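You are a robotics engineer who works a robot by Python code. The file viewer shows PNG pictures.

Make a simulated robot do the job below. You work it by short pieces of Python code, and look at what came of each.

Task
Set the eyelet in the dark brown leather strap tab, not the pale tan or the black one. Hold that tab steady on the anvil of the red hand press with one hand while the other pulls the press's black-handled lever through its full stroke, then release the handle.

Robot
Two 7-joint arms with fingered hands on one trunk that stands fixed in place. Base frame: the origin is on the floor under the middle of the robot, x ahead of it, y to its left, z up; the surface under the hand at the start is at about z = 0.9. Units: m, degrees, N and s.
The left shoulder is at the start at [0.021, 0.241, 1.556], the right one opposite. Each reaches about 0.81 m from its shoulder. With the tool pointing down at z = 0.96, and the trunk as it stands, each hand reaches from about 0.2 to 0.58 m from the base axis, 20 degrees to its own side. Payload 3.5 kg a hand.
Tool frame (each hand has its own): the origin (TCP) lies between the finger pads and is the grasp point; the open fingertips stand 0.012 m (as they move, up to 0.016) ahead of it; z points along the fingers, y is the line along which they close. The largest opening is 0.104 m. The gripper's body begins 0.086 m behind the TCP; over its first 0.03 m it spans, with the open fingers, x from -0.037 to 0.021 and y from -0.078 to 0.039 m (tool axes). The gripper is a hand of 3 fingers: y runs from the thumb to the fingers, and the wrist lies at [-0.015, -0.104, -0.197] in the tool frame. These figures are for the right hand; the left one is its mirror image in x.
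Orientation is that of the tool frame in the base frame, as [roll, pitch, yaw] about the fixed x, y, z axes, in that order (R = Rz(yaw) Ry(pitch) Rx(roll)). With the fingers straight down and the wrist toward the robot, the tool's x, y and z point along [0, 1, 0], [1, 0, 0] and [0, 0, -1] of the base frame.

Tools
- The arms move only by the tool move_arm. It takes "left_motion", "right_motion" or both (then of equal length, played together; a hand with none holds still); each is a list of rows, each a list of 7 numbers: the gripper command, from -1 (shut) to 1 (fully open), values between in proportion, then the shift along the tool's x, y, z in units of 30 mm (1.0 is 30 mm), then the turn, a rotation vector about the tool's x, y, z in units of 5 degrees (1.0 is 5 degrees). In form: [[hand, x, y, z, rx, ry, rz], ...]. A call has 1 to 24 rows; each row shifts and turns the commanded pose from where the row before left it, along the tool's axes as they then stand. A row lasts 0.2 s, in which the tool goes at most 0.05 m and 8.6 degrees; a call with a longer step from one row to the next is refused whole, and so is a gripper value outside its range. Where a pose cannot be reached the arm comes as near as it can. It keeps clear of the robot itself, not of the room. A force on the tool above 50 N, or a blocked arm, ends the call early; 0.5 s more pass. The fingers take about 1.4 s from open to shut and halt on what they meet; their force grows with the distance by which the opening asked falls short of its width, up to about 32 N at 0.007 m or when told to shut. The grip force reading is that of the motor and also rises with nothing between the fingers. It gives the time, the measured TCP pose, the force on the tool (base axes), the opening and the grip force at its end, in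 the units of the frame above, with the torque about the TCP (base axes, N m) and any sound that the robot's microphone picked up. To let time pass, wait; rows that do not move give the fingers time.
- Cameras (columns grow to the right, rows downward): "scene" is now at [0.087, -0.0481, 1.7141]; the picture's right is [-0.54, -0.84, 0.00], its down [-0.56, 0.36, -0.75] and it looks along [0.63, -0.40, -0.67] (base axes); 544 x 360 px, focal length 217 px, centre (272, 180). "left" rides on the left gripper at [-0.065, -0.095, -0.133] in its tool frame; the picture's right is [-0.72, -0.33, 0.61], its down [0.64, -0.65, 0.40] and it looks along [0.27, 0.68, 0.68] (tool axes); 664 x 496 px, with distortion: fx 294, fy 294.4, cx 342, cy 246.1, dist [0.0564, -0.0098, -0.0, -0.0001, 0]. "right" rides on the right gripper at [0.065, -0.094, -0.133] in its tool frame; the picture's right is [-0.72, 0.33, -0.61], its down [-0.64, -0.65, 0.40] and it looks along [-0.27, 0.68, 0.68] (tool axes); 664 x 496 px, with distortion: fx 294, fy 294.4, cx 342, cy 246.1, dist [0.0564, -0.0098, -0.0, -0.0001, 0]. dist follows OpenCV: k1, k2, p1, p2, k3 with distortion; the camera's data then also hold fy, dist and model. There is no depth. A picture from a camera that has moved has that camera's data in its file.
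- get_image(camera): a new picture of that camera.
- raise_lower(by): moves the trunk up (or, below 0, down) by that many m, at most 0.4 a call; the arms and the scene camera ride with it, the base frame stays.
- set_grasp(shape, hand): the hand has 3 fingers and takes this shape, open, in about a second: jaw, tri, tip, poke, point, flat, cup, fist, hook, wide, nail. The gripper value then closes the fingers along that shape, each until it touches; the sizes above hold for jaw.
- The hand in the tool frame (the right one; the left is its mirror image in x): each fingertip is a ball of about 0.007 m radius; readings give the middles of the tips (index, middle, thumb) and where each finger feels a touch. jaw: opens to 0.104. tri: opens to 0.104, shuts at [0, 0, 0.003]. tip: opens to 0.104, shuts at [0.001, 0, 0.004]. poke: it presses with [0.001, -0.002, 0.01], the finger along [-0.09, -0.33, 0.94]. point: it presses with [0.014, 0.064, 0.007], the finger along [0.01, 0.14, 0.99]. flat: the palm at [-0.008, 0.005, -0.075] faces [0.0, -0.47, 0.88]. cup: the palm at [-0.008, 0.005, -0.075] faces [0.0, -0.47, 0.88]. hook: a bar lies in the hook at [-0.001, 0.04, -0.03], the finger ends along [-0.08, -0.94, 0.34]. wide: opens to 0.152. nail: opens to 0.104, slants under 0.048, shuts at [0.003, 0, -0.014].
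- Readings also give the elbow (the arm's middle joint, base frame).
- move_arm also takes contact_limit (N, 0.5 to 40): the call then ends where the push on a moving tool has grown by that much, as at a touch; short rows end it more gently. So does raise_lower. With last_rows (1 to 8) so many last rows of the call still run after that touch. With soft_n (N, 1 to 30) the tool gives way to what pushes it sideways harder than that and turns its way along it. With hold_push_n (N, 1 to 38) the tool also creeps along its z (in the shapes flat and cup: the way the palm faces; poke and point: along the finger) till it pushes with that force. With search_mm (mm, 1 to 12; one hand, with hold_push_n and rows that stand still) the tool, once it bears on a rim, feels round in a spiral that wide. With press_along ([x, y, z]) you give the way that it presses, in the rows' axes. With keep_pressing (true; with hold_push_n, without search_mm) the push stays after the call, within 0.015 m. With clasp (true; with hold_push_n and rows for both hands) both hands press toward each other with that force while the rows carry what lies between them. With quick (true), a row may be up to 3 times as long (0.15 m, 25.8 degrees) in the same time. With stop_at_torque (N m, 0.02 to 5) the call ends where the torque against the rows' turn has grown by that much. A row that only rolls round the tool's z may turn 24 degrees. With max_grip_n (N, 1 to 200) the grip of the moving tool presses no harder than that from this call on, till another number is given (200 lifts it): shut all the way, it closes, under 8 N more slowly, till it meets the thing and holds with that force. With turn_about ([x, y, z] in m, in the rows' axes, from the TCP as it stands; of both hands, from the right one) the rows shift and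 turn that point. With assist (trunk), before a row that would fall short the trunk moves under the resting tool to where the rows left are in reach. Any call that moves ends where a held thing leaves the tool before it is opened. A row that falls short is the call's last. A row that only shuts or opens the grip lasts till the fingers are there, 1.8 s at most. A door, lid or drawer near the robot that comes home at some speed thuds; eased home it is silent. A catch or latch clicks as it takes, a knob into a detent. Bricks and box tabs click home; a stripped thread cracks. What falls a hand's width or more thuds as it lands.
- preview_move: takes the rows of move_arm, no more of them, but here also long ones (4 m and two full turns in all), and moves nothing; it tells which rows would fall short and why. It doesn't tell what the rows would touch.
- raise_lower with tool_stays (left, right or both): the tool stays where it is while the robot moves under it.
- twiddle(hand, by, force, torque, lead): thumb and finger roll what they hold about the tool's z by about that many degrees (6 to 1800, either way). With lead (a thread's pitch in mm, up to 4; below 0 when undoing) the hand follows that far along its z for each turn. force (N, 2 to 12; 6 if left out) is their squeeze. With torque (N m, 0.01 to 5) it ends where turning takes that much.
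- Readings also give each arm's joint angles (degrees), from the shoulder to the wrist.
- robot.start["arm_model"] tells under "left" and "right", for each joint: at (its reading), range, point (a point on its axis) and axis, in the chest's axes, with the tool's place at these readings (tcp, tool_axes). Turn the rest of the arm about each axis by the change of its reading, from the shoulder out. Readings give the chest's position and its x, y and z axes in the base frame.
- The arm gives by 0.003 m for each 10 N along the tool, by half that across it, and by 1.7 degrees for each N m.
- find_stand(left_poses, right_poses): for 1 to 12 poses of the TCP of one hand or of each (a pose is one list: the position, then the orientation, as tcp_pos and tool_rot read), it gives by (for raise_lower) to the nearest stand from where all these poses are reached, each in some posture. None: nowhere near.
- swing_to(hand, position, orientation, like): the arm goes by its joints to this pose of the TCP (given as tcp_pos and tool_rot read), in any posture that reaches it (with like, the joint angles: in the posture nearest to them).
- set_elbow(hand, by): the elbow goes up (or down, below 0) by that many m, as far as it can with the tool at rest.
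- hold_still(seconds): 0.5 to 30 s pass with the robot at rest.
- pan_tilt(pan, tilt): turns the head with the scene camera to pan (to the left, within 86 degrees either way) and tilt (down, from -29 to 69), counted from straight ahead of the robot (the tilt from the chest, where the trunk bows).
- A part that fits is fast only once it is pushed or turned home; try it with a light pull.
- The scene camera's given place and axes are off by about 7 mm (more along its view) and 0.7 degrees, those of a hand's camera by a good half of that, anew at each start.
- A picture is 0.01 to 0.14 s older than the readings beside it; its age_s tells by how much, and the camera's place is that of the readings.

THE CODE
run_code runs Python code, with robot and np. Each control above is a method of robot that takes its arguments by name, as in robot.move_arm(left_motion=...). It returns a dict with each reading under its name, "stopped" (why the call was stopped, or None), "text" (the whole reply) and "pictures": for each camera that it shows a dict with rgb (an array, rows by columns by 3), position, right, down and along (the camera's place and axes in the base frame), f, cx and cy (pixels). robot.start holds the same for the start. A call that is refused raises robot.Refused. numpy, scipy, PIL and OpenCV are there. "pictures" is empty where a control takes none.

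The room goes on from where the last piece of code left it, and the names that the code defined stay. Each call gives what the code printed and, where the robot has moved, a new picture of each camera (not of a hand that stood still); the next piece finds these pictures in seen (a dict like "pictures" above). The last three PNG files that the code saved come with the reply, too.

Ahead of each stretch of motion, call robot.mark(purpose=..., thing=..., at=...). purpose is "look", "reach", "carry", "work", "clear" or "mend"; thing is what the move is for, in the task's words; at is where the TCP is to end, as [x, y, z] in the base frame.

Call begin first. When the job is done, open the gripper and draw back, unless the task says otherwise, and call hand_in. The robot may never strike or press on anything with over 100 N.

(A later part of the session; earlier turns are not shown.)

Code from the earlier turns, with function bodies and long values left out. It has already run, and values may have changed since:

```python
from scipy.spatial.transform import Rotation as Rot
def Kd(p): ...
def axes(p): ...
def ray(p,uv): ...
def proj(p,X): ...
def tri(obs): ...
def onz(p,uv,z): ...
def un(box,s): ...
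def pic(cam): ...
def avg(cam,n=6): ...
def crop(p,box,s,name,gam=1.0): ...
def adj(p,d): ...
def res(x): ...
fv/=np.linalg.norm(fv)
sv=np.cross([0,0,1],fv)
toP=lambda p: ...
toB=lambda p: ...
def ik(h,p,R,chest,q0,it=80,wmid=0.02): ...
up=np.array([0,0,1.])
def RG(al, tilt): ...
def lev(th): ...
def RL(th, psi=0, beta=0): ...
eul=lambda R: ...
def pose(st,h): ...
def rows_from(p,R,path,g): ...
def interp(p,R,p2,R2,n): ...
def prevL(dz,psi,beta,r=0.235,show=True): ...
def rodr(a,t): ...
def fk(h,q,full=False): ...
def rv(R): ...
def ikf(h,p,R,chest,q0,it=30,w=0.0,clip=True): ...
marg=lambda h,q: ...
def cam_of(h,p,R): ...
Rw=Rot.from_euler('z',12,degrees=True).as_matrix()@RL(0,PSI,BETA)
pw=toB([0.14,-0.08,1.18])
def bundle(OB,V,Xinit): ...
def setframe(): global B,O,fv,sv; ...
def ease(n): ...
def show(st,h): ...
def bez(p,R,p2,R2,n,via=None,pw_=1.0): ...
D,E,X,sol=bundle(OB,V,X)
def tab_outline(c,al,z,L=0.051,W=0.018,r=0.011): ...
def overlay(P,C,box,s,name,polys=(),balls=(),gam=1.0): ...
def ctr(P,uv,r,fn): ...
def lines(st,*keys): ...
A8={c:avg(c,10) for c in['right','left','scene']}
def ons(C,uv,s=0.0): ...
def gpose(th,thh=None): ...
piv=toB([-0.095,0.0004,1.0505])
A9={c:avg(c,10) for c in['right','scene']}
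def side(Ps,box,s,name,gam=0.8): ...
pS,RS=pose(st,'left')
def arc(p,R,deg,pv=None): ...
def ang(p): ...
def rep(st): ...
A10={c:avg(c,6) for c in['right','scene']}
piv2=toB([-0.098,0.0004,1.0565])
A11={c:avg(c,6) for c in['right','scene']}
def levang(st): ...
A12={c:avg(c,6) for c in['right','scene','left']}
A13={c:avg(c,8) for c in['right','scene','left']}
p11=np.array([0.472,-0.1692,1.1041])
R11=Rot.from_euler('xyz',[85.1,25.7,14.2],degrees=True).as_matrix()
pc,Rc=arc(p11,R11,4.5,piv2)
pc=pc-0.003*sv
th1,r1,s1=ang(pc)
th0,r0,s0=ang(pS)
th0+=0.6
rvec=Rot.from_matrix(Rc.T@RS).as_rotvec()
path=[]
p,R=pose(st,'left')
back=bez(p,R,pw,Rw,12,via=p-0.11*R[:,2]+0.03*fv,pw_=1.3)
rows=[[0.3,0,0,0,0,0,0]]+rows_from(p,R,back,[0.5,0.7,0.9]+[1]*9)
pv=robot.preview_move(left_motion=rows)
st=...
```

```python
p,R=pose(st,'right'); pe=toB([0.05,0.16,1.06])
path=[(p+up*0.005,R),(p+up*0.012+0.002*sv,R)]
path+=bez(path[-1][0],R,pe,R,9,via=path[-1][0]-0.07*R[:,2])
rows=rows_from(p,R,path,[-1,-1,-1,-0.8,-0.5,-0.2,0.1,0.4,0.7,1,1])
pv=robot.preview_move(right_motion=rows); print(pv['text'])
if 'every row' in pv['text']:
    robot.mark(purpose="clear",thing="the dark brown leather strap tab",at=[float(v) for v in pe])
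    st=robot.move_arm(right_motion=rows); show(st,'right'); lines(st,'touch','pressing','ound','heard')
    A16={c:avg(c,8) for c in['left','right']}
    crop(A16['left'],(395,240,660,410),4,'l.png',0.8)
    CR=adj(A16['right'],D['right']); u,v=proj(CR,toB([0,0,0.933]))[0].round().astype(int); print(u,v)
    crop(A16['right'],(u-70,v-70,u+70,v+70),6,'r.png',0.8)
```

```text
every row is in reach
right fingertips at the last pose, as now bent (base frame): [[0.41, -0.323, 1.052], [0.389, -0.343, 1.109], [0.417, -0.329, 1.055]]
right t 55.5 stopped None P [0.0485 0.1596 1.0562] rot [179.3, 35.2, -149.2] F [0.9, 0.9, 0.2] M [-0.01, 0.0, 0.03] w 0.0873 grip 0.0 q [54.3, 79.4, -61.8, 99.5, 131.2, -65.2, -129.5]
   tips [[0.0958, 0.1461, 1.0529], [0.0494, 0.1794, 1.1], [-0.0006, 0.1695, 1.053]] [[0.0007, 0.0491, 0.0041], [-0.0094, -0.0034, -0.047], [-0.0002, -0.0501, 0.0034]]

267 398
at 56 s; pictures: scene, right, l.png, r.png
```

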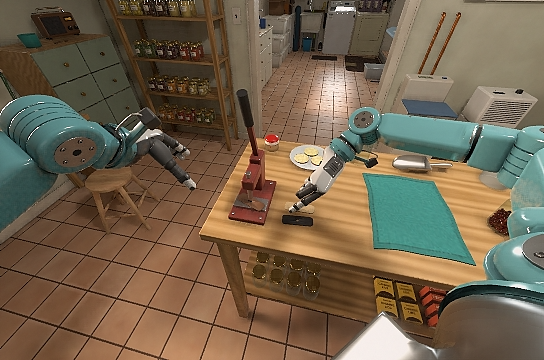

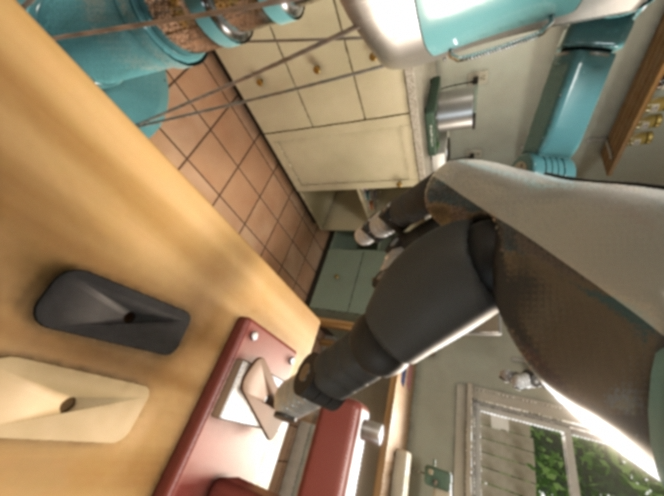

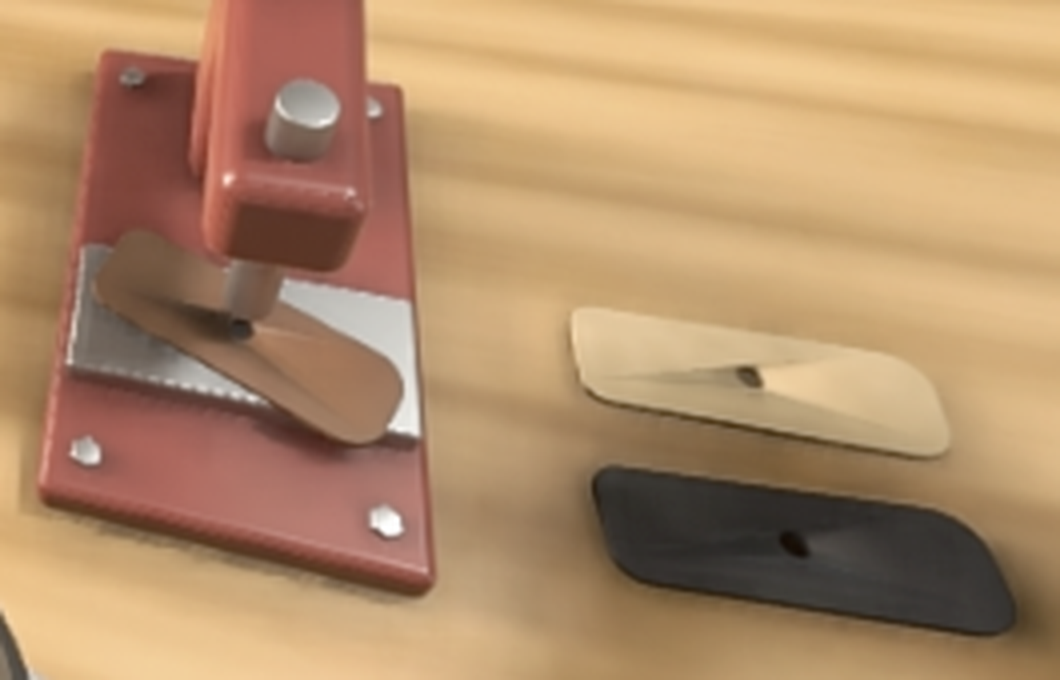

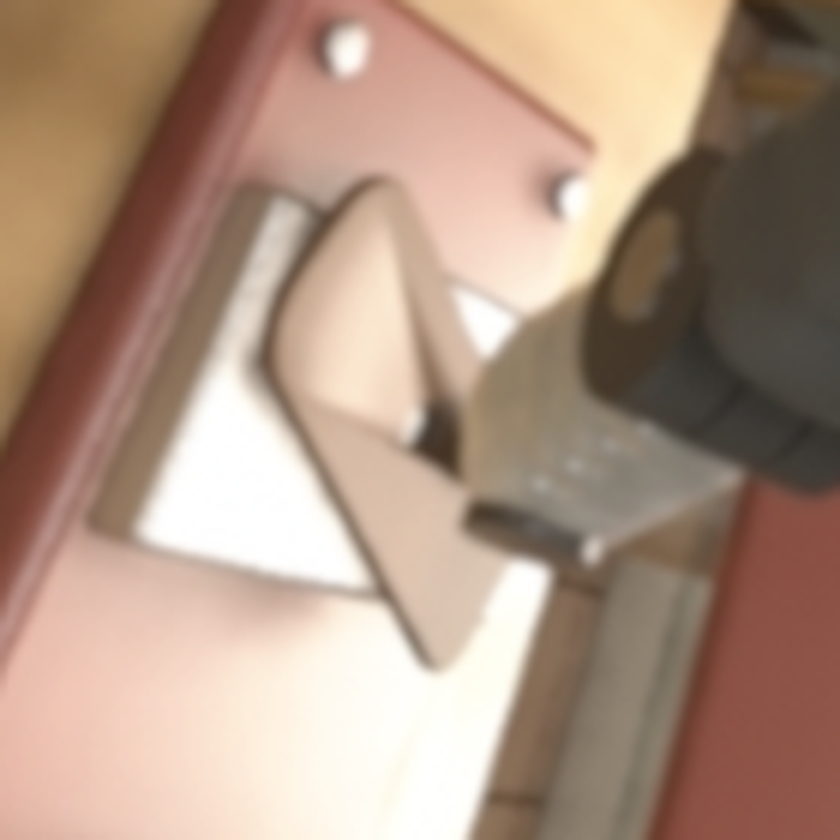

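Request:
hand_in()

```text
Handed in.
```

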